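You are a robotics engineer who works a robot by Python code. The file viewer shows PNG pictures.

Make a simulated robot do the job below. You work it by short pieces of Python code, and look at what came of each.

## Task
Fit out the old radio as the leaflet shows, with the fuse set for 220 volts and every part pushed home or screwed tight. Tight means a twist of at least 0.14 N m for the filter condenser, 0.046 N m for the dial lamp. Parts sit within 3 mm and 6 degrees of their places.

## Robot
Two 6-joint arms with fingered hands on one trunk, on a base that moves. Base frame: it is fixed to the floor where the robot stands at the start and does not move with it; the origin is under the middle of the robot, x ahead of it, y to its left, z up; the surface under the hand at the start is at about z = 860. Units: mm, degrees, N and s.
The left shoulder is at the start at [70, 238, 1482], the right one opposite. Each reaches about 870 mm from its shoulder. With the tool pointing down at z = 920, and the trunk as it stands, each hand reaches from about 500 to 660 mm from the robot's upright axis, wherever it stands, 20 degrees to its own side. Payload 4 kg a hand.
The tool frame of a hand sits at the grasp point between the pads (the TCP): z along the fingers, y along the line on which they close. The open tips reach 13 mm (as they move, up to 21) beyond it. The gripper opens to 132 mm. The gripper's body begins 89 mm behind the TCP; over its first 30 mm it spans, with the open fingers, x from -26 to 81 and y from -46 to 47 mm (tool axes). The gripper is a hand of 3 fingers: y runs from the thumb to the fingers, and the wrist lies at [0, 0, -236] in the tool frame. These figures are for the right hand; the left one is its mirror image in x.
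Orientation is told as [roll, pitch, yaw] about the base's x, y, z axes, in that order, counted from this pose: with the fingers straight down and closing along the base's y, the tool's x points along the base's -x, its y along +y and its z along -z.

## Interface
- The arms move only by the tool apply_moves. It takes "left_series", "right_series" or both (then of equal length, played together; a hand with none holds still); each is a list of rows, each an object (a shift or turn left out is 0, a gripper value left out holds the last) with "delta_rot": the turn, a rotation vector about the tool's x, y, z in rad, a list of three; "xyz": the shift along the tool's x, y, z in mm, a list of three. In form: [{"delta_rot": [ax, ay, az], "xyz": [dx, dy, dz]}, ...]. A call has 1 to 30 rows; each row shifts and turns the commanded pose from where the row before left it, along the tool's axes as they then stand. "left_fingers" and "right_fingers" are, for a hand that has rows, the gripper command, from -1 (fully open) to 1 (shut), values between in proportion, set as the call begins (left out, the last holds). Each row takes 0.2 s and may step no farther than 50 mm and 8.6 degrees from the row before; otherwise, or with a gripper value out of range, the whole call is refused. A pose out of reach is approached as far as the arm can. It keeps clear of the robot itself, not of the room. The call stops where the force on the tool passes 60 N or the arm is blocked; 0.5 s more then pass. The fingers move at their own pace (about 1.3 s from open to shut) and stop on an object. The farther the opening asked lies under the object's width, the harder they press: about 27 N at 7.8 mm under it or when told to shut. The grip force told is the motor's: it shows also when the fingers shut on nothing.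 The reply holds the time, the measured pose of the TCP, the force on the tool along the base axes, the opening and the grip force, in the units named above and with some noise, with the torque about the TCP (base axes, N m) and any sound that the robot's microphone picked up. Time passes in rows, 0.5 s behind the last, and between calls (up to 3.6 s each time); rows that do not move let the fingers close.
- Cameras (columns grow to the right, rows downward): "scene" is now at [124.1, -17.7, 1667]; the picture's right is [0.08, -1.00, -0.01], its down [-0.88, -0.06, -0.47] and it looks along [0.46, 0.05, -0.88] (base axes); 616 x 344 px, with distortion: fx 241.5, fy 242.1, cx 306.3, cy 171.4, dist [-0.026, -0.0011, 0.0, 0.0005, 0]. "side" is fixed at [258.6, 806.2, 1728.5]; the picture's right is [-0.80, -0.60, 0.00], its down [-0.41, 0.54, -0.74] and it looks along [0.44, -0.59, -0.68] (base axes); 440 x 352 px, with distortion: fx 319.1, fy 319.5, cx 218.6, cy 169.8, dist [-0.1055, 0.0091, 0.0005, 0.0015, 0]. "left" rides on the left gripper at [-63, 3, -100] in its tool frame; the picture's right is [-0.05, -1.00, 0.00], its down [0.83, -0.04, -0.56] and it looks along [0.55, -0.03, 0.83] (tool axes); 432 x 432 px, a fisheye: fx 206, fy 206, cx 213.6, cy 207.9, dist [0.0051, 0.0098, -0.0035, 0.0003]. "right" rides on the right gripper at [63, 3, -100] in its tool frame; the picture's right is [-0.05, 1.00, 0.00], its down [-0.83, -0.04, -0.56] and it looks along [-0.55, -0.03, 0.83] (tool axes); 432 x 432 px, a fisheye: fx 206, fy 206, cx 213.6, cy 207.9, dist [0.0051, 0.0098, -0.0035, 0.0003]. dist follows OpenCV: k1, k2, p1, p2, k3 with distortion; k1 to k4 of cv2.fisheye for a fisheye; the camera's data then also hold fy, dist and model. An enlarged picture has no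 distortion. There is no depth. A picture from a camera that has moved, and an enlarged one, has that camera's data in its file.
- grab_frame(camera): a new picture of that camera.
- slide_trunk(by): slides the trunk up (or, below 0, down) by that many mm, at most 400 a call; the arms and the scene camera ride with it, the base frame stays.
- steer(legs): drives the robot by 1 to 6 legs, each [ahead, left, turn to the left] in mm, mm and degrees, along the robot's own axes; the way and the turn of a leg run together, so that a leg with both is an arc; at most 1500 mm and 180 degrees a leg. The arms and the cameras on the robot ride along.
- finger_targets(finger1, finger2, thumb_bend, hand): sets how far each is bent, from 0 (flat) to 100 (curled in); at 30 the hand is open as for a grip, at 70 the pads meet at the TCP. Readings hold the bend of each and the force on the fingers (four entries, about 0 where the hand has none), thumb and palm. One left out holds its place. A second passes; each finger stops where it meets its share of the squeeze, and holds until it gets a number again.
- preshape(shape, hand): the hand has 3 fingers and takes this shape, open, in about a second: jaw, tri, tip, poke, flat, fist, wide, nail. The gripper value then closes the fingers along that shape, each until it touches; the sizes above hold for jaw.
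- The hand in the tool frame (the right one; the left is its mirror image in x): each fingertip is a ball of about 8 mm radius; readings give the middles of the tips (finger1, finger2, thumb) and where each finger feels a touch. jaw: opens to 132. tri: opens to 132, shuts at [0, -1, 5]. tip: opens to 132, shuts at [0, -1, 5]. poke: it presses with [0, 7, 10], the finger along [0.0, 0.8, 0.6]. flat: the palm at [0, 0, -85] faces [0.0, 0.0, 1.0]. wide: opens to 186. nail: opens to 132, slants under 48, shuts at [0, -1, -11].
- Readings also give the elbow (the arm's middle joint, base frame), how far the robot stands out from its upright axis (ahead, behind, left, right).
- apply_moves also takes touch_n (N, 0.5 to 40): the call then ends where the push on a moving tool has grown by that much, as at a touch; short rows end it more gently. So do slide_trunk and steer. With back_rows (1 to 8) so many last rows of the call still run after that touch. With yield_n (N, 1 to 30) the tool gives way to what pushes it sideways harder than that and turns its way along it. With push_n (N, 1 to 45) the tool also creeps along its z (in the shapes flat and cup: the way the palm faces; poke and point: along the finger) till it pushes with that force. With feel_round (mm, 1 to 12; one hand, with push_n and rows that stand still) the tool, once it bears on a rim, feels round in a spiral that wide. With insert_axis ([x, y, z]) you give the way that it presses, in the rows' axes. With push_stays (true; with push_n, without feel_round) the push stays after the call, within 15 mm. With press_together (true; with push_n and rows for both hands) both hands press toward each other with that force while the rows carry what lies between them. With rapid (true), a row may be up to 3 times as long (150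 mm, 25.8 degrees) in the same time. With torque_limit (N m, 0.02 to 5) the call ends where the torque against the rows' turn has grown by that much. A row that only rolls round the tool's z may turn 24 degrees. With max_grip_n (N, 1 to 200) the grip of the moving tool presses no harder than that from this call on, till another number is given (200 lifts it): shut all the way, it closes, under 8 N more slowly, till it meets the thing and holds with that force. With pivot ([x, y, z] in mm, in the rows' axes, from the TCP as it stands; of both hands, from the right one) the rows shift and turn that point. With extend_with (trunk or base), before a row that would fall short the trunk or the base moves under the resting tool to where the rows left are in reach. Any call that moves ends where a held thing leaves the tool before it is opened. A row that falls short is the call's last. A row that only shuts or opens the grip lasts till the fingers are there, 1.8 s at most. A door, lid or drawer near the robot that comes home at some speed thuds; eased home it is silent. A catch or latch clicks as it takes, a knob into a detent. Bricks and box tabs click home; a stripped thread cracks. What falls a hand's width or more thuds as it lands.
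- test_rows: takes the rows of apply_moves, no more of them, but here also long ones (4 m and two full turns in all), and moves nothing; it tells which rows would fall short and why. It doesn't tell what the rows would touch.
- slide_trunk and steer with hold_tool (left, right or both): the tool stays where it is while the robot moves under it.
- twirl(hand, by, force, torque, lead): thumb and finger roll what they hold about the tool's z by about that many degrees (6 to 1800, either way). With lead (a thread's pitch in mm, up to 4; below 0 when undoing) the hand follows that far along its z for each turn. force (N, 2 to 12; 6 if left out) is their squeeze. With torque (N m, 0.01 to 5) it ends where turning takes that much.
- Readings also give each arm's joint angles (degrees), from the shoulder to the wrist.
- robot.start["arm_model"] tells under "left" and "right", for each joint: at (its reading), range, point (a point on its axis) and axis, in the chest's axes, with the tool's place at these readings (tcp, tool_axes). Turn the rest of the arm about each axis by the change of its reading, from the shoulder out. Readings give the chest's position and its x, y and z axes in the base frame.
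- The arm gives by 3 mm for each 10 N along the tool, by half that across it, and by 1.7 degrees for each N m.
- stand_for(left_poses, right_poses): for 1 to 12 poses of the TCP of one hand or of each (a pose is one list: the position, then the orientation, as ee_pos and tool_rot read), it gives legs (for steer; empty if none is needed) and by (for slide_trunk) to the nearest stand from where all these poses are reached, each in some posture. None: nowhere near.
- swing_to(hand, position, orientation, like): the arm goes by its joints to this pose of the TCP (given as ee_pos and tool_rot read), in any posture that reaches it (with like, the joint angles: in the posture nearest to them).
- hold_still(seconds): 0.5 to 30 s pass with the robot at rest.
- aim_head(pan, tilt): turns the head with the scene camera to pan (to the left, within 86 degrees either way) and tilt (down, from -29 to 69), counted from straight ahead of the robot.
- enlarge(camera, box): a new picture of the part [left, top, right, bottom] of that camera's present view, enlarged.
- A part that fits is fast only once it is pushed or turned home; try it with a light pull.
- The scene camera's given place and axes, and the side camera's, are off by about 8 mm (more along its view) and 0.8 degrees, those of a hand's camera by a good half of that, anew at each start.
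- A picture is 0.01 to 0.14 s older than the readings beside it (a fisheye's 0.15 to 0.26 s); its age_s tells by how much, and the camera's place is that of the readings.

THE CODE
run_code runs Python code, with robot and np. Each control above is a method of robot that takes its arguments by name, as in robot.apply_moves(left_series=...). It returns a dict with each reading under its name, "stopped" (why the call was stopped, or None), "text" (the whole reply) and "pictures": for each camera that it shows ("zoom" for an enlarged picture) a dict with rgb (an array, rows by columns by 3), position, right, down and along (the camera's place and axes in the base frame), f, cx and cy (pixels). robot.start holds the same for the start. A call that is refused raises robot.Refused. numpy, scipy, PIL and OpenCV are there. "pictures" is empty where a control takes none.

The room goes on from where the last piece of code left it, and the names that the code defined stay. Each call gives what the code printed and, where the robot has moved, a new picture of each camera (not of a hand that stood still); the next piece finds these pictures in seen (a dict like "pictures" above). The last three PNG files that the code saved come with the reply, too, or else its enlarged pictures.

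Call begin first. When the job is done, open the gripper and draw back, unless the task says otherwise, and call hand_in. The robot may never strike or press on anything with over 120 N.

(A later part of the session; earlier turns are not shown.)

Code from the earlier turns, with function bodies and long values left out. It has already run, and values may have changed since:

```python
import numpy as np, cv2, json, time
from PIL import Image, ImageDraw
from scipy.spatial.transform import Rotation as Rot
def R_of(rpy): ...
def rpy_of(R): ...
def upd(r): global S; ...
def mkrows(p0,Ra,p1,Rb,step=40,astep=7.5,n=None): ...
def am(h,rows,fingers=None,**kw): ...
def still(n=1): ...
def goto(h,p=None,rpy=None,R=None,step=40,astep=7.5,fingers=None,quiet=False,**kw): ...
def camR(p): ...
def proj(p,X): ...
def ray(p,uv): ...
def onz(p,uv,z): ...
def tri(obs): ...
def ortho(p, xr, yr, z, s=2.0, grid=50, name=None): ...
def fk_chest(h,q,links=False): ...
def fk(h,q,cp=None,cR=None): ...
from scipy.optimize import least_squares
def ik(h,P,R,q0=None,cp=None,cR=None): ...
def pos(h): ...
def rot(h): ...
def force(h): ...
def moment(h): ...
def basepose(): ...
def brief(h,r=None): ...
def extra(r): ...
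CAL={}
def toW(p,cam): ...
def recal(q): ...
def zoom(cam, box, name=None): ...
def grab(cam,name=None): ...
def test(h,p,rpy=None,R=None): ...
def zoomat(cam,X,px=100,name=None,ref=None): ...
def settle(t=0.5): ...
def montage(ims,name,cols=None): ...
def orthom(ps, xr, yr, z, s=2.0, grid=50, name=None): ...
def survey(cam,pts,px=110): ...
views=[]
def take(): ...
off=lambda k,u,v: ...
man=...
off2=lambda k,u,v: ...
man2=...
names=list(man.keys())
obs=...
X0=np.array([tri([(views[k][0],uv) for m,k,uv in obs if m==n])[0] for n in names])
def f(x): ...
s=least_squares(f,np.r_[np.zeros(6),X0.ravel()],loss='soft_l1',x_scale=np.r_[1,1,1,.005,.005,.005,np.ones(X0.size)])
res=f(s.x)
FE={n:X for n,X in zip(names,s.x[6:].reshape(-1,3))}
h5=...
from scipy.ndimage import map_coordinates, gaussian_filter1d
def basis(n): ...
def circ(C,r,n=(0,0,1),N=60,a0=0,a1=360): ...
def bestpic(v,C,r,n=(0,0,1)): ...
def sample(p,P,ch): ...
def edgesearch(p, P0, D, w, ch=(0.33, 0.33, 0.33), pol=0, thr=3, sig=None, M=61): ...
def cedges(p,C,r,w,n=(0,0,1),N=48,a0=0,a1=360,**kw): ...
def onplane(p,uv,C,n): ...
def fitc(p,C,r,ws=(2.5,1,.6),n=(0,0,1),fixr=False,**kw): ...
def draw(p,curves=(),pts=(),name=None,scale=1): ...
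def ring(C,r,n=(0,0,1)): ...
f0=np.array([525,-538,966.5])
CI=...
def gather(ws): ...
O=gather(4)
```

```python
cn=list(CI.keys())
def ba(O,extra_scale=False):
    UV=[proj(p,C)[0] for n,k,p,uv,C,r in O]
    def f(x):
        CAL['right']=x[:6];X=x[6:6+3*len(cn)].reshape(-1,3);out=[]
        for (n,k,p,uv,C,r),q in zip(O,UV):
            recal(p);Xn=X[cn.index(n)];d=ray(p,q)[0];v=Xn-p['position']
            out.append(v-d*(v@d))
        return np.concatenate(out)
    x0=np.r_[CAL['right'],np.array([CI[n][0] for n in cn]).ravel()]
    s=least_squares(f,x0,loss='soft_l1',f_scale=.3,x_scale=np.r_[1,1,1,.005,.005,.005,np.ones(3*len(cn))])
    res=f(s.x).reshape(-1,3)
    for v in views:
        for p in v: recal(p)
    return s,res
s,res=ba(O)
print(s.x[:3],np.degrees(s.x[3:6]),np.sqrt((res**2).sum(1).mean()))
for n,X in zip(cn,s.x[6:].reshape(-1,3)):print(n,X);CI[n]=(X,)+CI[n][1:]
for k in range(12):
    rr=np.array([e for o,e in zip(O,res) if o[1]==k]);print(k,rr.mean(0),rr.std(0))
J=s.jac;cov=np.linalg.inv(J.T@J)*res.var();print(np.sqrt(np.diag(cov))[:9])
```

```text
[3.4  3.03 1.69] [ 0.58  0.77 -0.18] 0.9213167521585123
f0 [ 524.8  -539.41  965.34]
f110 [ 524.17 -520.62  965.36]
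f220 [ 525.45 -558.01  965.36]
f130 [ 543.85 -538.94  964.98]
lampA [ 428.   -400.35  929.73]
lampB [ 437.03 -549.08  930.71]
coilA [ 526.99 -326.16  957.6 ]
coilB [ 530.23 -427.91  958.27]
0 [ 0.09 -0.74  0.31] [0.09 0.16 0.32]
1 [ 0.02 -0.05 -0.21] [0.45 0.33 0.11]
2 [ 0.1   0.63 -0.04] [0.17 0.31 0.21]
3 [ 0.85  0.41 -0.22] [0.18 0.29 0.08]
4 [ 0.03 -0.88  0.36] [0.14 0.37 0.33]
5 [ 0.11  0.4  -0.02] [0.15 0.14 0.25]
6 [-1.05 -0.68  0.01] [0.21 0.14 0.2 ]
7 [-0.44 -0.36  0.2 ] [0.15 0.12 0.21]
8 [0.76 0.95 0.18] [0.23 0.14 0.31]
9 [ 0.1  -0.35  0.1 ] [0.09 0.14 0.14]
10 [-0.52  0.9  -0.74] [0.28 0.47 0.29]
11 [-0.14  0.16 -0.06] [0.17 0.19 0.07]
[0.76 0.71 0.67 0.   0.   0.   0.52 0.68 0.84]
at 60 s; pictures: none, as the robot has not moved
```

```python
def ba2(O,cn,X0,sp=0.7,sa=0.12):
    nv=len(views)
    for o in O: recal(o[2])
    D=np.array([camR(p)@ray(p,proj(p,C)[0])[0] for n,k,p,uv,C,r in O])  # camera frame rays
    K=np.array([o[1] for o in O]);N=np.array([cn.index(o[0]) for o in O])
    P0=np.array([v[0]['position0'] for v in views]);RR=np.array([v[0]['R0'] for v in views])
    def poses(x):
        c=x[:6];e=x[6:6+6*nv].reshape(nv,6)
        Rc=Rot.from_rotvec(c[3:]).as_matrix()
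        o=P0+np.einsum('kji,j->ki',RR,c[:3]);R=np.einsum('ji,kjl->kil',Rc,RR)
        R=np.einsum('kij,klj->kil',R,Rot.from_rotvec(e[:,3:]).as_matrix())
        return o+e[:,:3],R,e
    def f(x):
        o,R,e=poses(x);X=x[6+6*nv:].reshape(-1,3)
        d=np.einsum('nji,nj->ni',R[K],D);v=X[N]-o[K]
        r=v-d*(v*d).sum(1)[:,None]
        return np.r_[r.ravel()/.06,e[:,:3].ravel()/sp,e[:,3:].ravel()/np.radians(sa),x[:3]/4,x[3:6]/np.radians(.45)]
    x0=np.r_[CAL['right'],np.zeros(6*nv),np.array(X0).ravel()]
    s=least_squares(f,x0,loss='soft_l1',f_scale=2,x_scale=np.r_[[1,1,1,.005,.005,.005]*(nv+1),np.ones(3*len(cn))])
    o,R,e=poses(s.x);CAL['right']=s.x[:6]
    for k,v in enumerate(views):
        for p in v: p['position']=o[k];p['right'],p['down'],p['along']=R[k]
    return s.x[6+6*nv:].reshape(-1,3),e,s.fun[:3*len(O)].reshape(-1,3)*.06
X,e,res=ba2(O,cn,[CI[n][0] for n in cn])
print(CAL['right'][:3],np.degrees(CAL['right'][3:]),np.sqrt((res**2).sum(1).mean()))
for n,x in zip(cn,X):print(n,x);CI[n]=(x,)+CI[n][1:]
print(np.c_[e[:,:3],np.degrees(e[:,3:])])
orthom(views[0],[370,570],[-590,-240],909,s=4,grid=20,name='a.png');
orthom(views[4],[370,570],[-590,-240],909,s=4,grid=20,name='b.png');
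```

```text
[4.83 3.51 2.5 ] [ 0.69  0.29 -0.13] 0.023439878069353073
f0 [ 524.19 -539.42  965.78]
f110 [ 523.67 -520.64  965.76]
f220 [ 524.69 -558.18  965.8 ]
f130 [ 542.98 -538.92  965.76]
lampA [ 428.38 -400.48  931.28]
lampB [ 436.36 -548.66  931.39]
coilA [ 527.35 -327.49  958.57]
coilB [ 530.01 -428.38  958.83]
[[ 0.21 -0.64  0.07 -0.06  0.03  0.04]
 [ 0.86 -0.05 -1.66 -0.03 -0.01 -0.05]
 [-0.11  0.73  0.65  0.06  0.05  0.01]
 [ 0.74  0.55  0.66  0.02 -0.04  0.  ]
 [ 0.02 -1.13  1.01 -0.05 -0.01  0.04]
 [ 0.02  0.11 -0.33 -0.02  0.08  0.05]
 [-0.93 -1.4  -0.2   0.06  0.02 -0.01]
 [-0.97 -0.22  0.13 -0.08 -0.03 -0.  ]
 [ 1.46  0.6  -0.21  0.06 -0.02 -0.02]
 [-0.21 -0.22  0.28  0.06 -0.06 -0.06]
 [-0.67  1.23 -0.52 -0.01  0.06 -0.03]
 [-0.14  0.19 -0.2  -0.05  0.    0.08]]
at 60 s; pictures: a.png, b.png
```

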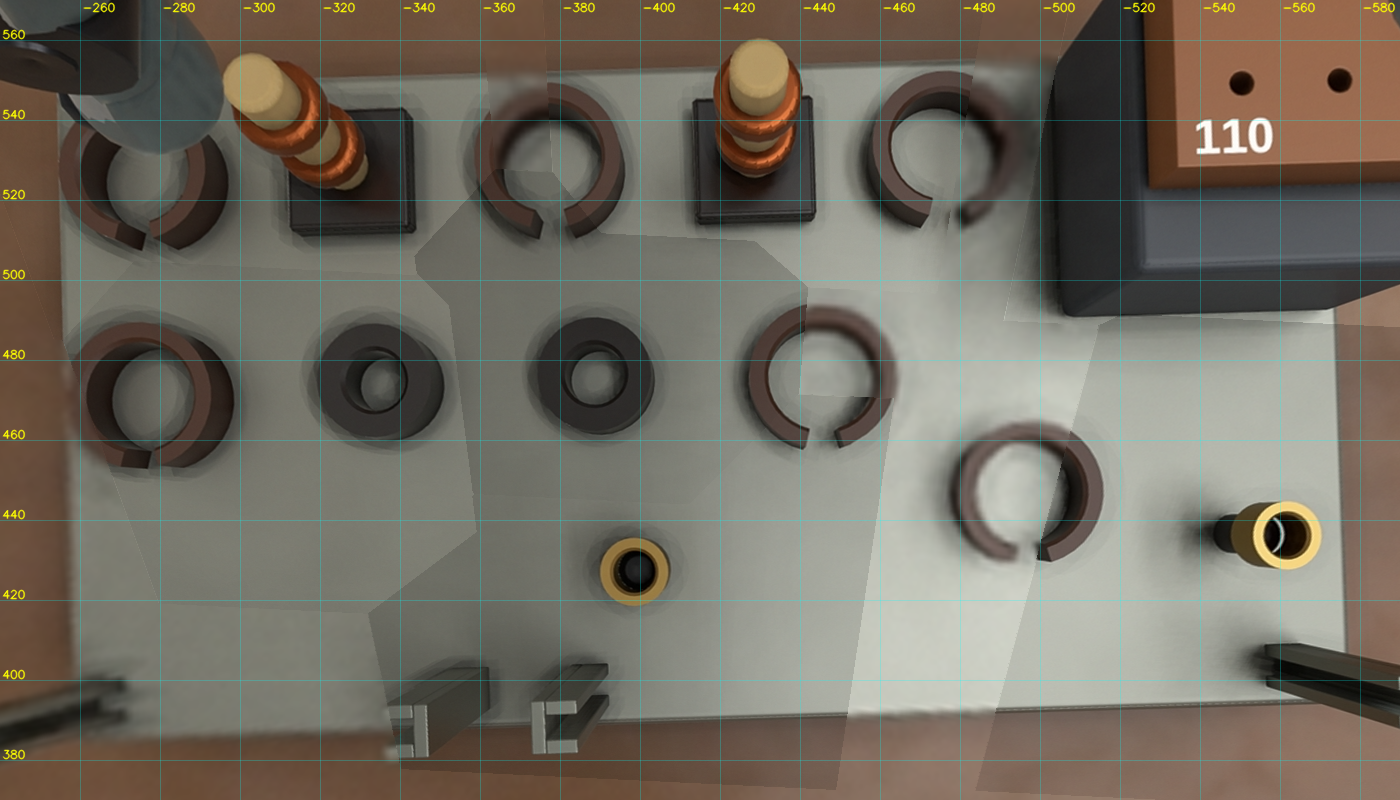

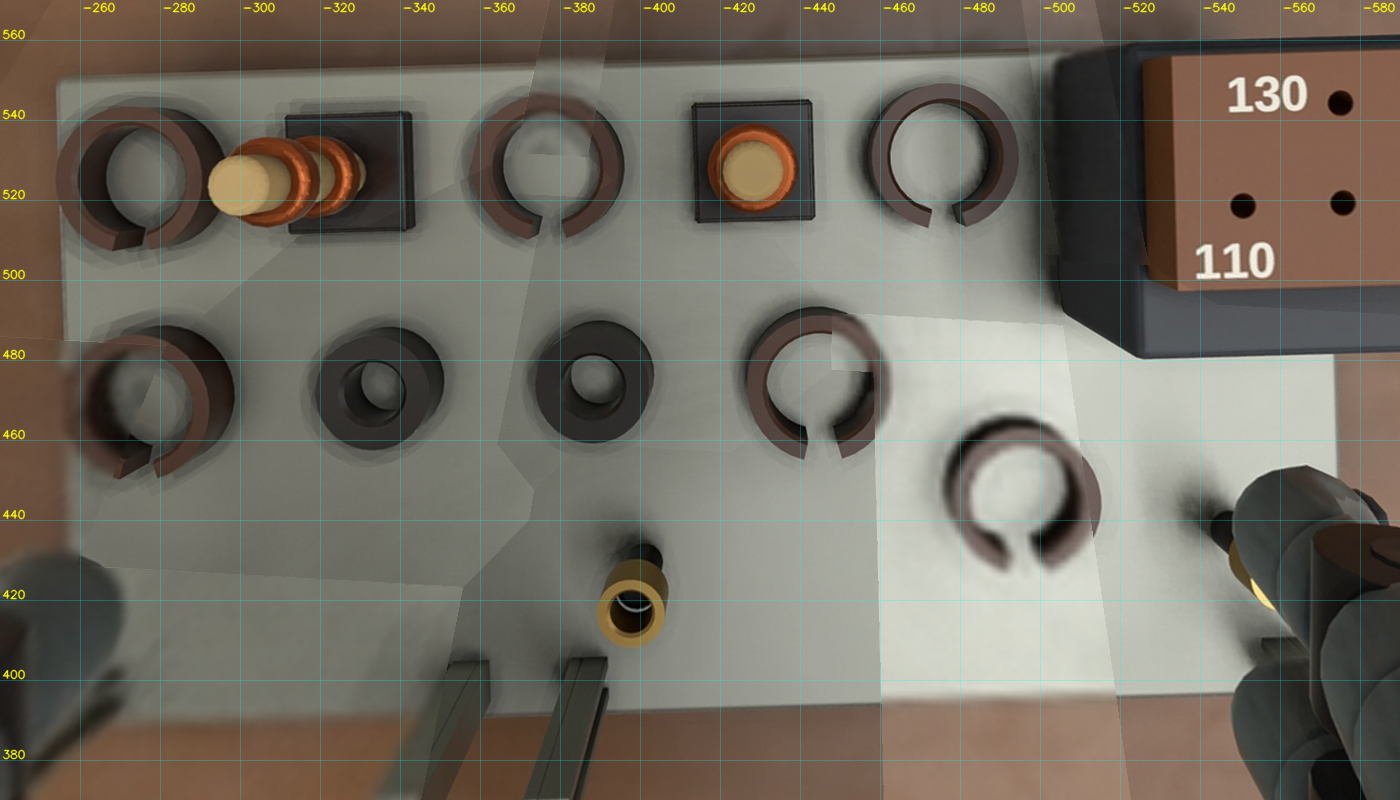

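```python
h6=r'''
def fitm(vs,C,r,ws=(1.5,.8,.5),n=(0,0,1),fixr=False,fixz=False,ret=False,**kw):
    C=np.array(C,float);e1,e2,nn=basis(n)
    for w in ws:
        E=[]
        for v in vs:
            p=bestpic(v,C,r,n) if isinstance(v,list) else v
            if p is None: continue
            uv=cedges(p,C,r,w,n,**kw)
            if len(uv)>5: E.append((p,uv))
        if not E: return None
        oo=np.vstack([np.tile(p['position'],(len(uv),1)) for p,uv in E]);dd=np.vstack([ray(p,uv) for p,uv in E])
        def f(x):
            c=C+x[0]*e1+x[1]*e2+(0 if fixz else x[2])*nn
            Q=oo+dd*(((c-oo)@nn)/(dd@nn))[:,None]
            return np.linalg.norm(Q-c,axis=1)-(r+(0 if fixr else x[3]))
        s=least_squares(f,np.zeros(4),loss='cauchy',f_scale=max(.06,w/8))
        C=C+s.x[0]*e1+s.x[1]*e2+(0 if fixz else s.x[2])*nn;r=r+(0 if fixr else s.x[3])
    return C,r,len(E),round(float((abs(s.fun)<.15).mean()),2)
'''
open('/workdir/h6.py','w').write(h6);exec(h6)
M={}
for n,(C,r,ch,pol) in CI.items():
    g=fitm(views,C,r,ch=ch,pol=pol,thr=2);M[n]=g[:2];print(n,g)
G=dict(red1=[526,-276],red2=[528.6,-377.5],amber=[531,-475.7],blue=[471,-279],black=[475.2,-445],green=[446,-496])
for n,xy in G.items():
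    g=fitm(views,xy+[912],18,ws=(1.5,1,.6,.4),ch=None,thr=1.5);print(n,'out',g);M[n]=g[:2]
    g=fitm(views,g[0],g[1]-4,ws=(1.2,.8,.5),ch=None,thr=1.5);print(n,'in',g)
for n,xy in dict(nutA=[472.8,-334.6],nutB=[474.5,-388.5]).items():
    g=fitm(views,xy+[910],14.3,ws=(1.5,1,.6,.4),ch=None,thr=1);print(n,'out',g);M[n]=g[:2]
    g=fitm(views,g[0],7.8,ws=(.7,.5),ch=None,thr=1);print(n,'in',g)
montage([orthom(views[k],[450,500],[-410,-310],M['nutA'][0][2],s=7,grid=10) for k in (0,4,6,11)],'a.png',2)
```

```text
f0 (array([ 523.93, -538.75,  966.36]), np.float64(2.3073975598160215), 12, 0.7)
f110 (array([ 523.36, -520.14,  966.41]), np.float64(2.3054146465674252), 12, 0.72)
f220 (array([ 524.49, -557.38,  966.38]), np.float64(2.2957307837954666), 11, 0.63)
f130 (array([ 542.63, -538.29,  966.26]), np.float64(2.303294756960807), 11, 0.67)
lampA (array([ 428.58, -400.82,  931.72]), np.float64(7.6845993431843524), 12, 0.62)
lampB (array([ 436.8 , -548.33,  931.85]), np.float64(7.6585484801225086), 11, 0.65)
coilA (array([ 526.91, -328.07,  959.04]), np.float64(5.921677144459094), 7, 0.6)
coilB (array([ 529.63, -428.52,  959.25]), np.float64(5.84992770762258), 12, 0.61)
red1 out (array([ 525.62, -277.33,  916.11]), np.float64(17.711987436107947), 7, 0.69)
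red1 in (array([ 525.64, -277.33,  916.2 ]), np.float64(14.02184763895957), 8, 0.57)
red2 out None
Traceback (most recent call last):
  File "code21", line 28, in <module>
    g=fitm(views,xy+[912],18,ws=(1.5,1,.6,.4),ch=None,thr=1.5);print(n,'out',g);M[n]=g[:2]
                                                                                     ~^^^^
TypeError: 'NoneType' object is not subscriptable
at 60 s; pictures: none, as the robot has not moved
```

```python
def ba2(O,cn,X0,sp=0.7,sa=0.12):
    nv=len(views)
    D=np.array([camR(p)@ray(p,proj(p,C)[0])[0] for n,k,p,uv,C,r in O])
    K=np.array([o[1] for o in O]);N=np.array([cn.index(o[0]) for o in O])
    P0=np.array([v[0]['position0'] for v in views]);RR=np.array([v[0]['R0'] for v in views])
    def poses(x):
        c=x[:6];e=x[6:6+6*nv].reshape(nv,6)
        Rc=Rot.from_rotvec(c[3:]).as_matrix()
        o=P0+np.einsum('kji,j->ki',RR,c[:3]);R=np.einsum('ji,kjl->kil',Rc,RR)
        R=np.einsum('kij,klj->kil',R,Rot.from_rotvec(e[:,3:]).as_matrix())
        return o+e[:,:3],R,e
    def f(x):
        o,R,e=poses(x);X=x[6+6*nv:].reshape(-1,3)
        d=np.einsum('nji,nj->ni',R[K],D);v=X[N]-o[K]
        r=v-d*(v*d).sum(1)[:,None]
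        r=r*200/np.linalg.norm(v,axis=1)[:,None]
        return np.r_[r.ravel()/.04,e[:,:3].ravel()/sp,e[:,3:].ravel()/np.radians(sa),x[:3]/4,x[3:6]/np.radians(.45)]
    x0=np.r_[CAL['right'],np.zeros(6*nv),np.array(X0).ravel()]
    s=least_squares(f,x0,loss='soft_l1',f_scale=2,x_scale=np.r_[[1,1,1,.005,.005,.005]*(nv+1),np.ones(3*len(cn))])
    o,R,e=poses(s.x);CAL['right']=s.x[:6]
    for k,v in enumerate(views):
        for p in v: p['position']=o[k];p['right'],p['down'],p['along']=R[k]
    return s.x[6+6*nv:].reshape(-1,3),e,s.fun[:3*len(O)].reshape(-1,3)*.04
for it in range(2):
    O=gather(1)
    X,e,res=ba2(O,cn,[CI[n][0] for n in cn])
    print(len(O),CAL['right'][:3],np.degrees(CAL['right'][3:]),np.sqrt((res**2).sum(1).mean()))
    for n,x in zip(cn,X):CI[n]=(x,)+CI[n][1:]
print(np.c_[e[:,:3],np.degrees(e[:,3:])])
M={}
for n,(C,r,ch,pol) in CI.items():
    g=fitm(views,C,r,ch=ch,pol=pol,thr=2);M[n]=g[:2];print(n,g)
```

```text
84 [5.34 2.3  1.69] [ 0.36  0.16 -0.05] 0.05026119024255245
84 [5.34 2.3  1.68] [ 0.36  0.16 -0.05] 0.04942024163843659
[[ 0.16 -0.77  0.11 -0.02  0.02  0.05]
 [ 0.94 -0.04 -1.62 -0.02 -0.   -0.04]
 [-0.27  0.73  0.71  0.08  0.02  0.03]
 [ 1.31 -0.15  0.81  0.19  0.09 -0.07]
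 [ 0.11 -0.78  1.09 -0.11 -0.01  0.06]
 [ 0.06  0.37 -0.32 -0.07  0.09  0.04]
 [-1.2  -1.27 -0.25  0.04 -0.03  0.02]
 [-1.01 -0.23  0.24 -0.05 -0.05 -0.  ]
 [ 1.43  0.69 -0.27  0.02 -0.   -0.01]
 [-0.03 -0.11  0.31  0.02  0.01 -0.08]
 [-0.96  1.36 -0.74 -0.02 -0.03 -0.03]
 [-0.24  0.21 -0.31 -0.06 -0.03  0.08]]
f0 (array([ 524.18, -539.38,  965.68]), np.float64(2.3245037352032547), 12, 1.0)
f110 (array([ 523.68, -520.61,  965.64]), np.float64(2.3269405629464077), 12, 1.0)
f220 (array([ 524.69, -558.14,  965.71]), np.float64(2.3173002593201013), 11, 0.98)
f130 (array([ 542.98, -538.88,  965.67]), np.float64(2.325049303170488), 11, 1.0)
lampA (array([ 428.36, -400.38,  931.03]), np.float64(7.713100650918476), 12, 1.0)
lampB (array([ 436.3 , -548.66,  931.18]), np.float64(7.724500263465142), 11, 1.0)
coilA (array([ 527.42, -327.38,  958.39]), np.float64(5.93120444991528), 6, 0.95)
coilB (array([ 530.09, -428.32,  958.51]), np.float64(5.886805223851826), 12, 0.87)
at 60 s; pictures: none, as the robot has not moved
```

```python
G=dict(red1=[526,-277],red2=[528.6,-377.8],amber=[531,-475.7],blue=[471,-279.5],black=[475.2,-445],green=[446,-496])
for n,xy in G.items():
    g=fitm(views,xy+[915.5],17.9,ws=(1.5,1,.6,.4),ch=None,thr=1.5);print(n,'out',g)
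    if g is None: continue
    M[n]=g[:2]
    g=fitm(views,g[0],g[1]-3.7,ws=(1.2,.8,.5),ch=None,thr=1.5);print(n,'in',g)
for n,xy in dict(nutA=[472.8,-334.6],nutB=[474.5,-388.5]).items():
    g=fitm(views,xy+[912],14.3,ws=(1.5,1,.6,.4),ch=None,thr=1);print(n,'out',g);M[n]=g[:2]
    g=fitm(views,g[0],7.6,ws=(.7,.5),ch=None,thr=1);print(n,'in',g)
montage([orthom(views[k],[450,500],[-410,-310],M['nutA'][0][2],s=7,grid=10) for k in (0,4,6,11)],'a.png',2)
montage([orthom(views[k],[380,420],[-400,-330],955,s=7,grid=10) for k in (0,4,6,8,10,11)],'b.png',3)
```

```text
red1 out (array([ 526.09, -276.72,  915.8 ]), np.float64(17.798879811576416), 8, 0.82)
red1 in (array([ 526.07, -276.81,  915.91]), np.float64(14.131267495262167), 8, 0.69)
red2 out None
amber out None
blue out None
black out None
green out None
nutA out (array([ 474.14, -335.67,  915.93]), np.float64(13.827674069482478), 11, 0.91)
nutA in (array([ 474.14, -335.7 ,  915.03]), np.float64(7.307521641019771), 11, 0.81)
nutB out (array([ 475.4 , -388.51,  909.72]), np.float64(14.911796201954377), 12, 0.44)
nutB in (array([ 474.97, -388.89,  910.78]), np.float64(7.409058312831008), 12, 0.47)
at 60 s; pictures: a.png, b.png
```

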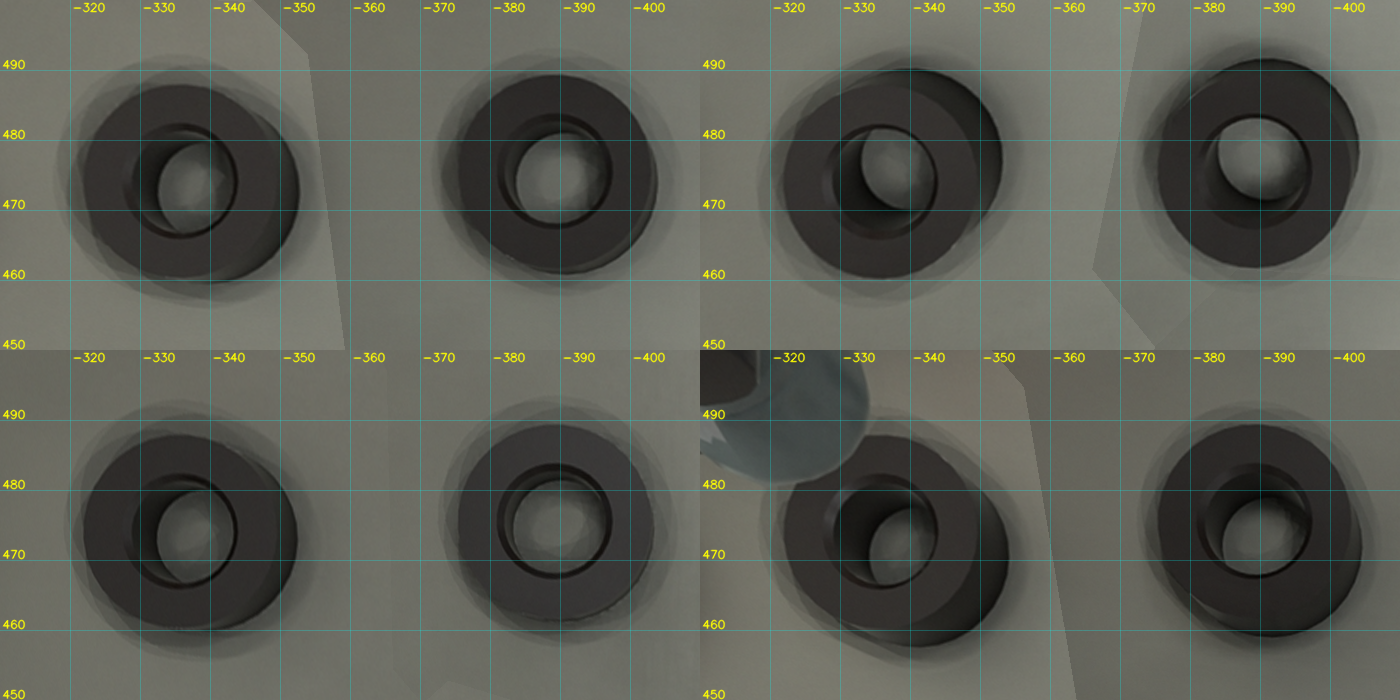

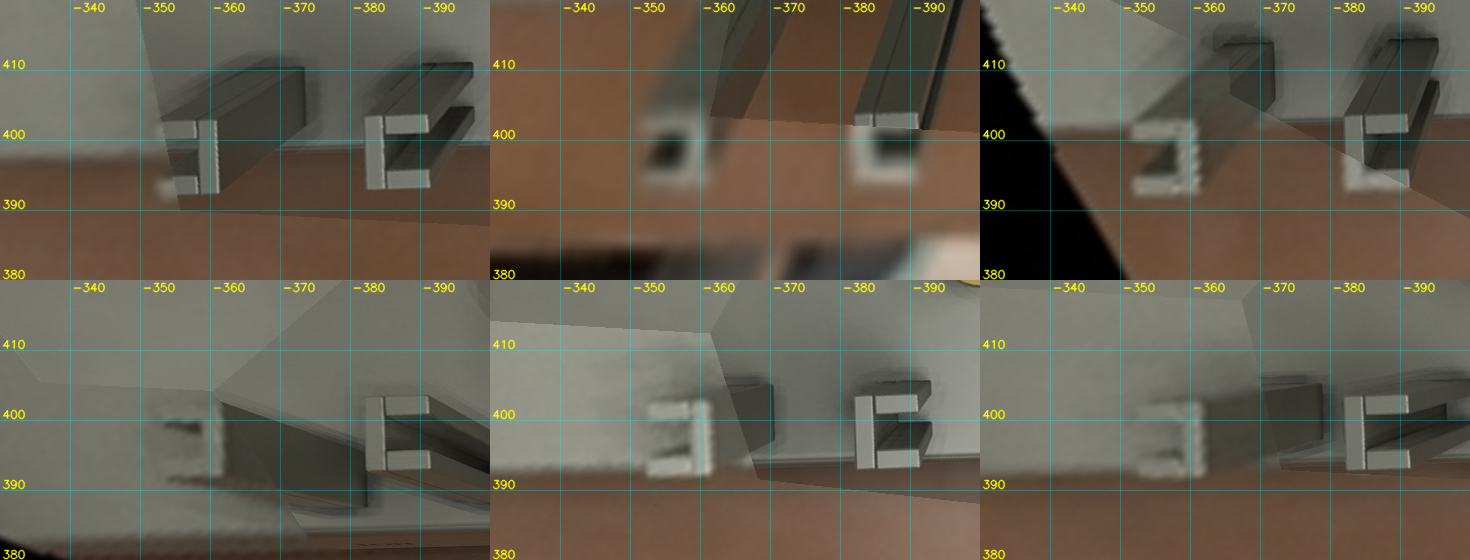

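```python
def fitm(vs,C,r,ws=(1.5,.8,.5),n=(0,0,1),fixr=False,fixz=False,ret=False,**kw):
    C=np.array(C,float);e1,e2,nn=basis(n)
    for w in ws:
        E=[]
        for v in vs:
            if isinstance(v,list):
                p=bestpic(v,C,r,n);ps=[p] if p is not None else [q for q in v if 'model' not in q]
            else: ps=[v]
            for p in ps:
                if (C-p['position'])@p['along']<10: continue
                uv=cedges(p,C,r,w,n,**kw)
                if len(uv)>5: E.append((p,uv))
        if not E: return None
        oo=np.vstack([np.tile(p['position'],(len(uv),1)) for p,uv in E]);dd=np.vstack([ray(p,uv) for p,uv in E])
        def f(x):
            c=C+x[0]*e1+x[1]*e2+(0 if fixz else x[2])*nn
            Q=oo+dd*(((c-oo)@nn)/(dd@nn))[:,None]
            return np.linalg.norm(Q-c,axis=1)-(r+(0 if fixr else x[3]))
        s=least_squares(f,np.zeros(4),loss='cauchy',f_scale=max(.06,w/8))
        C=C+s.x[0]*e1+s.x[1]*e2+(0 if fixz else s.x[2])*nn;r=r+(0 if fixr else s.x[3])
    return C,round(float(r),2),len(E),round(float((abs(s.fun)<.15).mean()),2)
g=fitm(views,[475.55,-389.2,916],13.83,ws=(.6,.4),ch=None,thr=1);print(g);M['nutB']=g[:2]
G=dict(red1=[526.1,-276.7],red2=[528.8,-377.8],amber=[531.3,-475],blue=[472.5,-281],black=[477,-444],green=[448,-494.5])
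for n,xy in G.items():
    g=fitm(views,xy+[916],17.8,ws=(1.5,1,.6,.4),ch=None,thr=1.5,fixz=True);print(n,'out',g)
    if g is None: continue
    M[n]=g[:2]
for p,rpy in [([400,-440,1010],[0,-35,0])]:
    t=test('right',p,rpy);print(t)
    if 'every' in t:
        goto('right',p,rpy);settle(1.5)
        vf=survey('right',[[392,y,885] for y in (-300,-370,-440,-500,-550)]+[M[k][0] for k in ('lampA','lampB','coilA','coilB','f0','green','black','amber','red2','blue')]+[[395,-275,955],[402,-550,955]],80)
        montage(vf[1:7],'a.png',3)
```

```text
(array([ 475.59, -389.18,  916.09]), 13.82, 12, 0.9)
red1 out (array([ 526.05, -276.87,  916.  ]), 17.78, 9, 0.8)
red2 out (array([ 528.79, -377.84,  916.  ]), 17.79, 37, 0.83)
amber out (array([ 531.4 , -474.87,  916.  ]), 17.79, 12, 0.9)
blue out (array([ 472.92, -281.99,  916.  ]), 18.14, 13, 0.5)
black out (array([ 475.1 , -444.66,  916.  ]), 17.81, 21, 0.84)
green out (array([ 446.72, -495.07,  916.  ]), 17.76, 9, 0.97)
every row is in reach
right t 62.6 pos [ 398.5 -440.2 1011.1] rot [  0.2 -34.8  -0.4] F [ 1.2 -0.1 -0.6] M [ 0.    0.01 -0.02] w 132.0 g 0.1 stop None
at 64 s; pictures: scene, right, side, a.png
```

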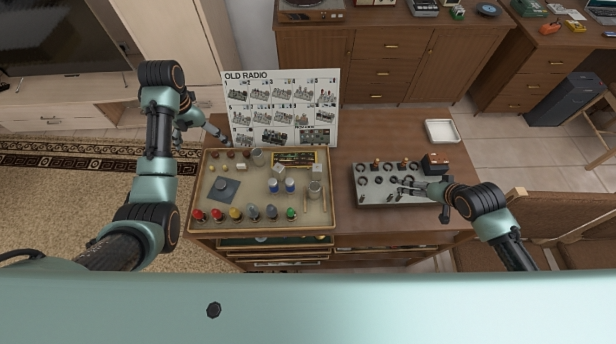

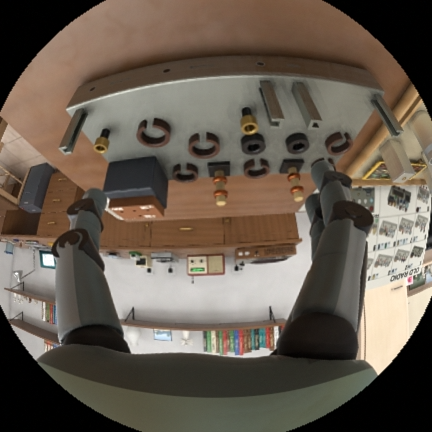

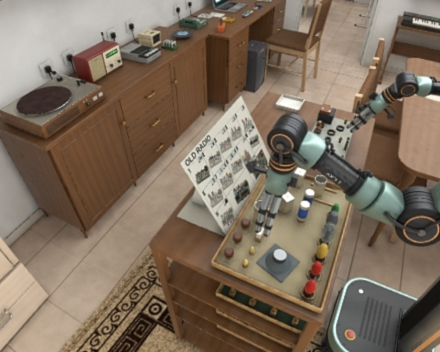

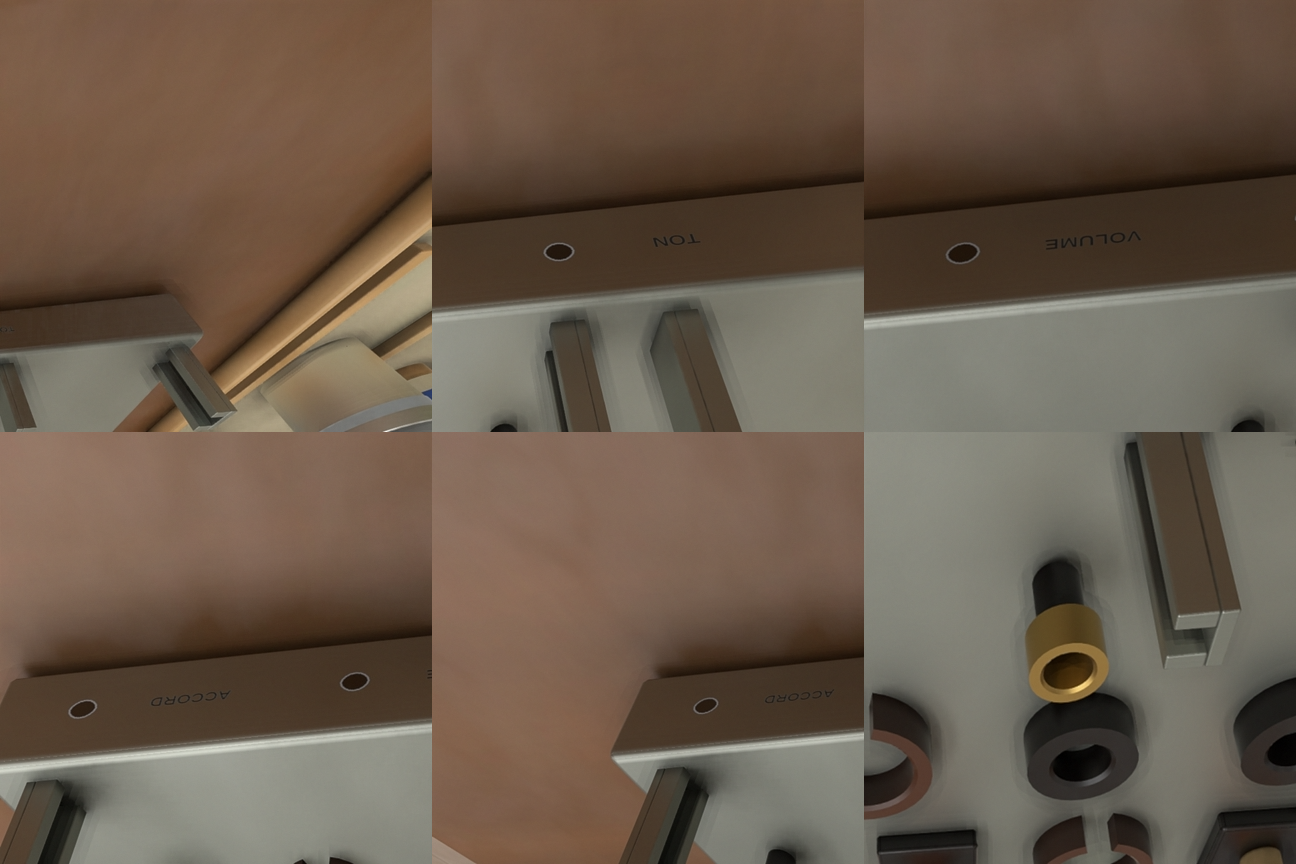

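```python
g=fitm(views,[471.8,-280,916],17.8,ws=(1.5,1,.6,.4),ch=None,thr=1.5,fixz=True,fixr=True);print(g);M['blue']=g[:2]
CHN={n:((1,0,0),1) for n in('f0','f110','f220','f130')}
CHN.update({n:((1,0,-1),-1) for n in('lampA','lampB')});CHN.update({n:((0,.5,.5),-1) for n in('coilA','coilB')})
h7=r'''
def setpose(v,o,R):
    for p in v: p['position']=o.copy();p['right'],p['down'],p['along']=R
def locate(v,names=None,model=None,search=2.5,sa=0.1,sp=3.,verbose=True,init=None):
    """corrects the poses of view v against model circles; returns d with model = reported + d"""
    model=model or M
    names=names or list(model)
    for p in v: recal(p)
    o0=v[0]['position'].copy();Rv=camR(v[0]);d=np.zeros(3) if init is None else np.array(init,float);rv=np.zeros(3)
    setpose(v,o0+d,Rv)
    use=[]
    for n in names:
        C,r=model[n][:2];nn=model[n][2] if len(model[n])>2 else (0,0,1)
        p=bestpic(v,C,r+1,nn)
        if p is not None and (C-p['position'])@p['along']>10: use.append((n,p,np.array(C),r,np.array(nn,float)))
    if not use: print('locate: nothing seen');return None
    if search:
        GI={}
        for n,p,C,r,nn in use:
            if id(p) not in GI:
                im=cv2.GaussianBlur(p['rgb'].astype(np.float32),(0,0),1.2)
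                GI[id(p)]=cv2.GaussianBlur(np.minimum(np.sqrt((cv2.Sobel(im,5,1,0)**2+cv2.Sobel(im,5,0,1)**2).sum(2)),60),(0,0),1.)
        st=max(.5,search/8);g=np.arange(-search,search+.01,st);gz=np.arange(-min(search,3),min(search,3)+.01,1.)
        DD=np.array(np.meshgrid(g,g,gz,indexing='ij')).reshape(3,-1).T;sc=np.zeros(len(DD))
        for n,p,C,r,nn in use:
            P=circ(C,r,nn,24)[None]-DD[:,None];uv=proj(p,P.reshape(-1,3))
            sc+=map_coordinates(GI[id(p)],[uv[:,1],uv[:,0]],order=1).reshape(len(DD),-1).mean(1)
        d=d+DD[sc.argmax()];setpose(v,o0+d,Rv)
    for w in (.9,.5,.35):
        E=[]
        for n,p,C,r,nn in use:
            ch,pol=CHN.get(n,(None,0));uv=cedges(p,C,r,w,nn,ch=ch,pol=pol,thr=1.5)
            if len(uv)>8: E.append((n,ray(p,uv)@camR(p).T,C,r,nn))
        def f(x):
            R=Rv@Rot.from_rotvec(x[3:]).as_matrix().T;o=o0+x[:3];out=[]
            for n,dc,C,r,nn in E:
                dd=dc@R;Q=o+dd*(((C-o)@nn)/(dd@nn))[:,None];out.append((np.linalg.norm(Q-C,axis=1)-r)/.12)
            return np.concatenate(out)
        def g_(x):
            e=f(x);e=np.sign(e)*np.sqrt(np.log1p(e**2))*.5
            return np.r_[e,x[:3]/sp,x[3:]/np.radians(sa)]
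        s=least_squares(g_,np.r_[d,rv],x_scale=[1,1,1,.005,.005,.005]);d,rv=s.x[:3],s.x[3:]
        setpose(v,o0+d,Rv@Rot.from_rotvec(rv).as_matrix().T)
    e=f(s.x);i=0;q={}
    for n,dc,C,r,nn in E: q[n]=round(float((abs(e[i:i+len(dc)])<1.3).sum()/48),2);i+=len(dc)
    if verbose: print('locate d',d.round(2),'rot',np.degrees(rv).round(2),q)
    v[0]['d']=d;v[0]['rv']=rv
    return d
def ledges(p,A,B,w,D,N=40,**kw):
    t=np.linspace(0,1,N)[:,None];P=np.array(A)*(1-t)+np.array(B)*t
    uv,ok,b=edgesearch(p,P,np.tile(np.array(D,float),(N,1)),w,**kw);return uv[ok]
def planeview(ps,O,ex,ey,xr,yr,s=4,grid=10,name=None):
    # picture of the plane O + a*ex + b*ey, a to the right, b upward
    O,ex,ey=[np.array(q,float) for q in (O,ex,ey)]
    W=int((xr[1]-xr[0])*s);H=int((yr[1]-yr[0])*s)
    A,B=np.meshgrid(xr[0]+np.arange(W)/s,yr[1]-np.arange(H)/s);P=O+A.reshape(-1,1)*ex+B.reshape(-1,1)*ey
    best=np.full((H,W),1e9);im=np.zeros((H,W,3),np.uint8)
    for p in (ps if isinstance(ps,list) else [ps]):
        uv=proj(p,P).reshape(H,W,2).astype(np.float32);h,w=p['rgb'].shape[:2]
        sc=np.maximum(abs(uv[...,0]-w/2)/(w/2-1),abs(uv[...,1]-h/2)/(h/2-1));sc[sc>1]=1e8
        if 'model' in p: sc=sc+10
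        t=cv2.remap(p['rgb'],uv[...,0],uv[...,1],cv2.INTER_CUBIC);m=(sc<best)&(sc<1e7);im[m]=t[m];best[m]=sc[m]
    if grid:
        for b in np.arange(np.ceil(yr[0]/grid)*grid,yr[1],grid):
            v=int(round((yr[1]-b)*s));ov=im.copy();cv2.line(ov,(0,v),(W,v),(0,255,255),1);im=cv2.addWeighted(im,.75,ov,.25,0);cv2.putText(im,'%g'%b,(2,v-2),0,0.38,(255,255,0),1,cv2.LINE_AA)
        for a in np.arange(np.ceil(xr[0]/grid)*grid,xr[1],grid):
            u=int(round((a-xr[0])*s));ov=im.copy();cv2.line(ov,(u,0),(u,H),(0,255,255),1);im=cv2.addWeighted(im,.75,ov,.25,0);cv2.putText(im,'%g'%a,(u+2,11),0,0.38,(255,255,0),1,cv2.LINE_AA)
    if name: Image.fromarray(im).save(name)
    return im
'''
open('/workdir/h7.py','w').write(h7);exec(h7)
t0=time.time();locate(vf);print(time.time()-t0)
PSI=1.52
EU=np.array([np.cos(np.radians(PSI)),np.sin(np.radians(PSI)),0]);EV=np.array([-EU[1],EU[0],0]);EZ=np.array([0,0,1.])
montage([orthom(v,[380,410],[-470,-360],z,s=5,grid=10) for z in (902,904,906) for v in (views[0],views[4],vf)],'a.png',3)
planeview(vf,[390,-420,0],-EV,EZ,[-175,165],[850,965],s=4,name='b.png');
```

```text
(array([ 470.58, -278.36,  916.  ]), 17.8, 15, 0.84)
locate d [ 0.65 -1.62 -0.01] rot [0.08 0.07 0.11] {'f0': 1.0, 'f110': 1.0, 'f220': 1.0, 'f130': 1.0, 'lampA': 1.0, 'lampB': 1.0, 'coilA': 0.71, 'coilB': 0.69, 'red1': 0.23, 'nutA': 0.98, 'nutB': 0.96, 'red2': 0.88, 'amber': 0.88, 'blue': 0.88, 'black': 0.88, 'green': 0.85}
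0.5264532566070557
at 64 s; pictures: a.png, b.png
```

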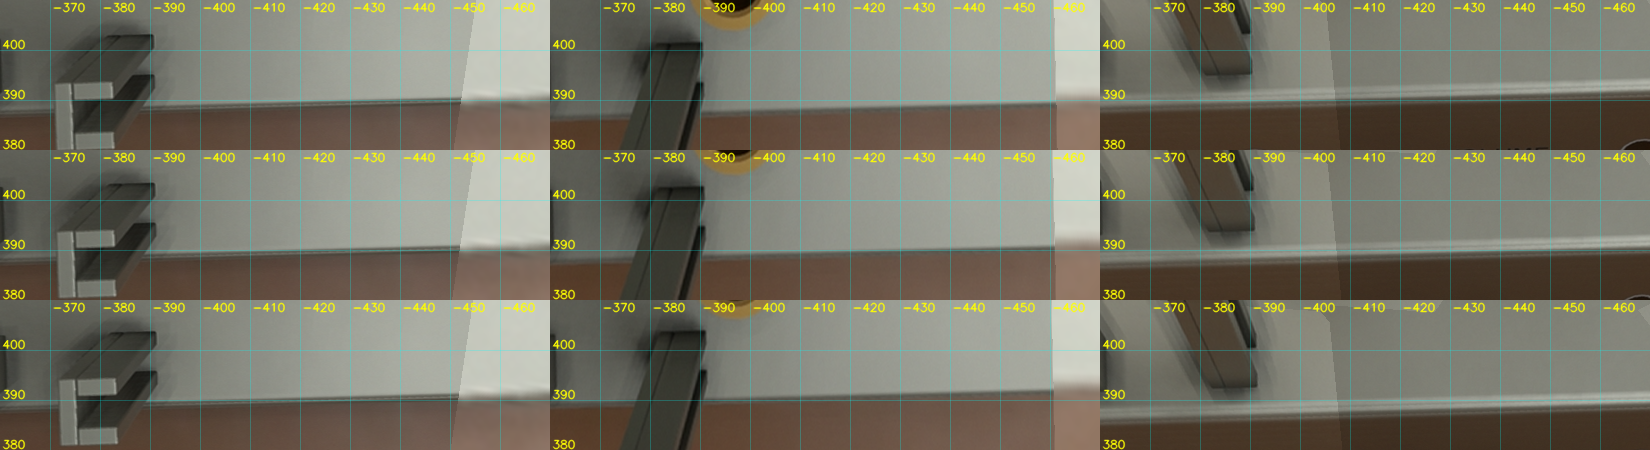

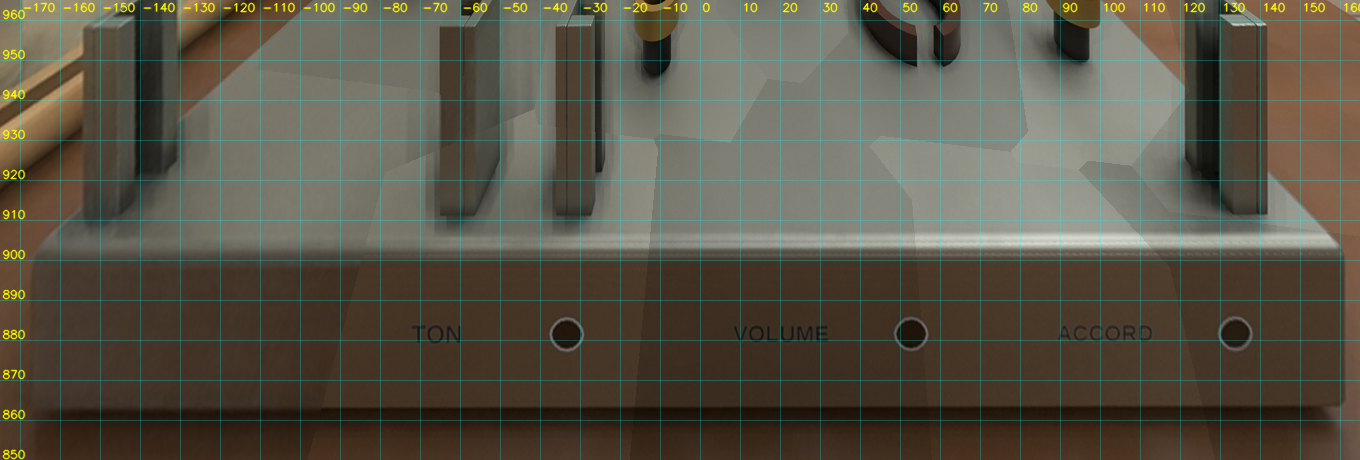

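```python
import pickle
def save():
    pickle.dump(dict(M=M,CAL=CAL),open('/workdir/state.pkl','wb'))
save()
print(test('right',[500,-380,1065],[0,0,0]))
goto('right',[500,-380,1065],[0,0,0])
def drive(u,v,wait=2.5):
    b=basepose();d=np.array([u-b[0],v-b[1]]);a=np.radians(b[2])
    leg=[float(d[0]*np.cos(a)+d[1]*np.sin(a)),float(-d[0]*np.sin(a)+d[1]*np.cos(a)),float(-b[2])]
    r=upd(robot.steer(legs=[leg]))
    if r['stopped']: print('DRIVE STOPPED',r['stopped']);extra(r)
    settle(wait);print('base',basepose());return r
drive(-45,330);brief('right');brief('left')
TR=[[x,y,885] for x in (360,440,520,590) for y in (-110,-30,50,130,210)]
T1=survey('right',TR,100)
orthom(T1,[300,650],[-180,260],868,s=3,grid=20,name='a.png');
```

```text
every row is in reach
right t 66.3 pos [ 503.8 -378.7 1065.3] rot [-0.3 -0.3  0. ] F [-0.7 -0.3 -0.6] M [0.01 0.02 0.  ] w 132.0 g 0.0 stop None
base [-53.56 323.52   0.2 ]
right t 71.8 pos [ 501.8   14.1 1065.4] rot [-0.4 -0.3  0.5] F [0.  0.2 0.6] M [ 0.02  0.01 -0.01] w 132.0 g 0.1 stop None
left t 71.8 pos [ 497.2  626.1 1095. ] rot [-0.1 -0.2  0.4] F [-0.5 -0.  -0.3] M [ 0.01  0.01 -0.01] w 131.7 g 0.1 stop None
at 72 s; pictures: scene, right, left, side, a.png
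```

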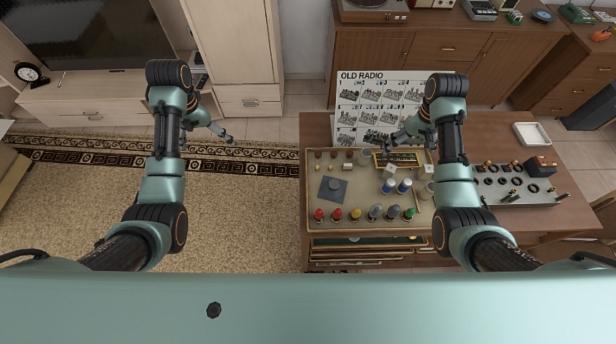

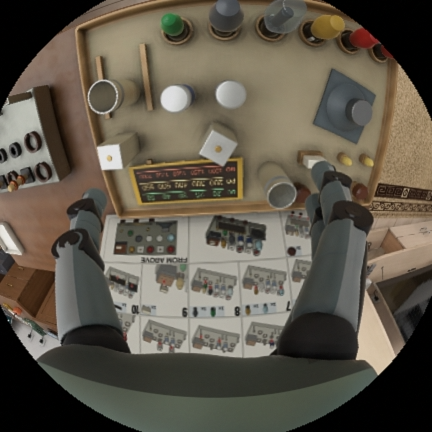

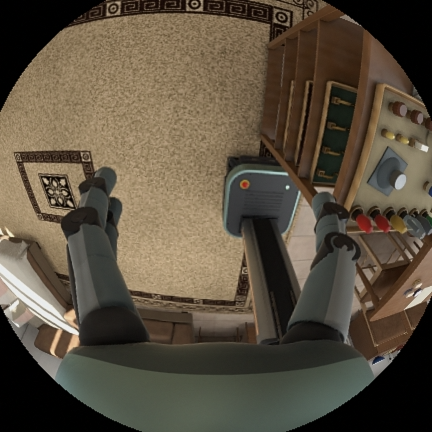

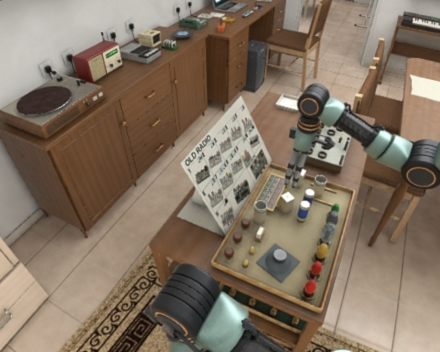

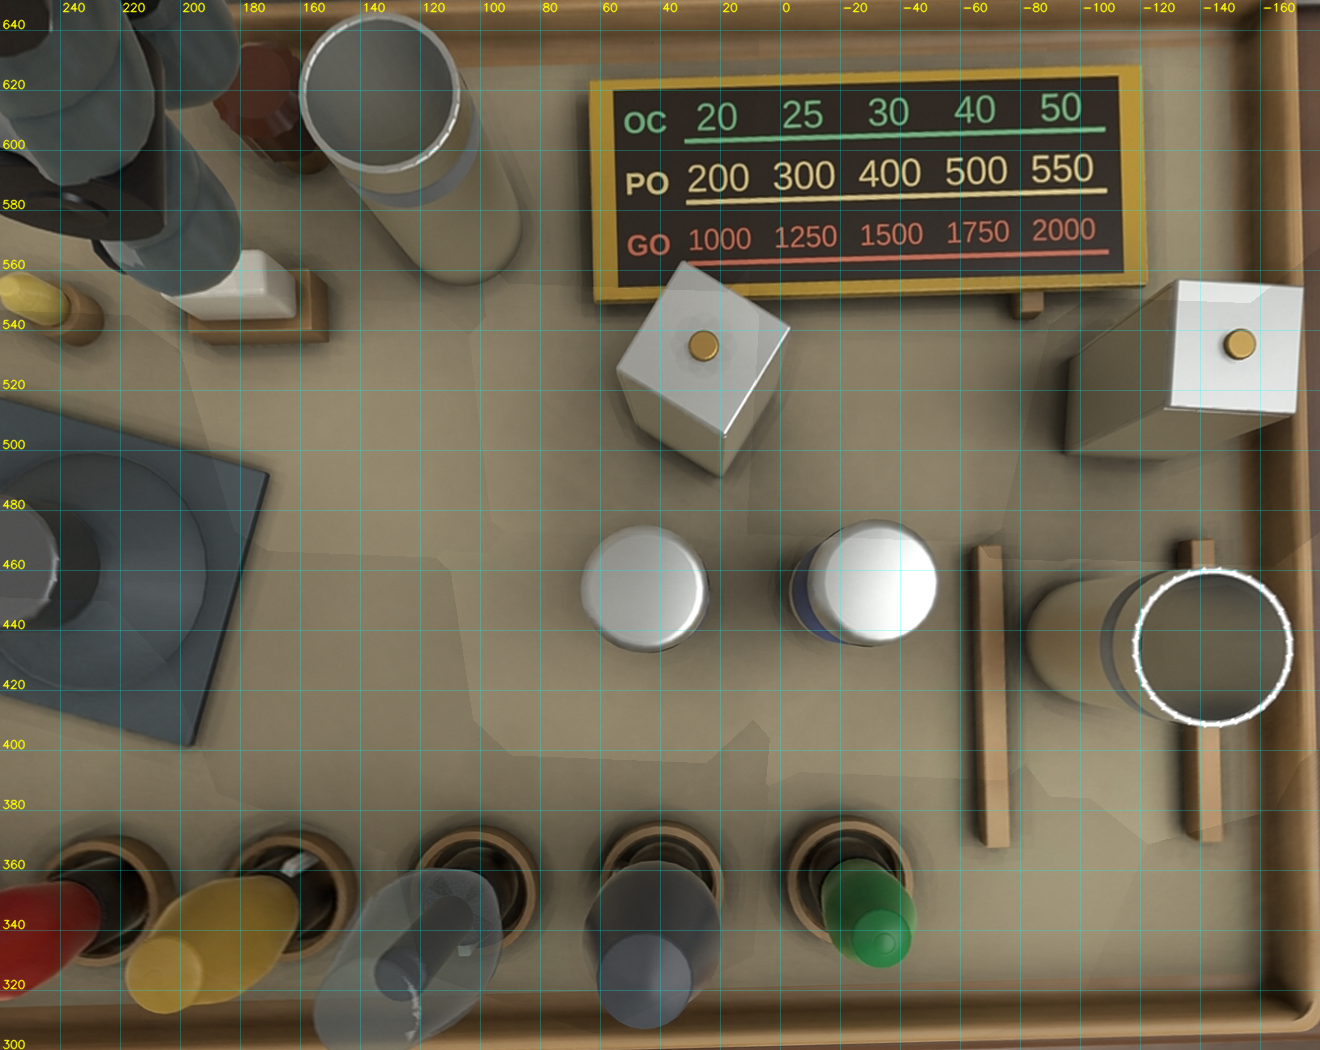

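```python
b=T1[0]
def rot180(p): return np.ascontiguousarray(p['rgb'][::-1,::-1])
z1=zoom('right',[110,205,185,270]);z2=zoom('right',[200,205,275,270]);z3=zoom('right',[150,260,215,320])
montage([rot180(z) for z in (z1,z2,z3)],'b.png')
TP=[[450,40,910],[452,-22,910],[515,25,920],[515,-113,920],[435,-102,920],[575,106,920],[355,-22,910],[353,40,910],[352,102,910],[350,164,910],[590,-30,875],[590,30,875],[590,-90,875]]
TV=[T1]
for p,rpy in [([490,-130,1060],[0,0,0]),([420,-20,1040],[0,-30,0])]:
    t=test('right',p,rpy);print(t)
    if 'every' in t:
        goto('right',p,rpy);settle(1.5);TV.append(survey('right',TP,90))
montage(TV[-1][1:7],'a.png',3)
```

```text
every row is in reach
right t 73.5 pos [ 490.1 -129.7 1060.3] rot [ 0.1 -0.2  0. ] F [ 0.4  0.6 -0.3] M [ 0.03 -0.01  0.01] w 132.0 g 0.0 stop None
every row is in reach
right t 76.4 pos [ 419.7  -22.7 1039.6] rot [  0.  -29.8  -0.3] F [0.8 0.3 0.5] M [0.   0.01 0.  ] w 132.0 g 0.1 stop None
at 78 s; pictures: scene, right, side, b.png, a.png
```

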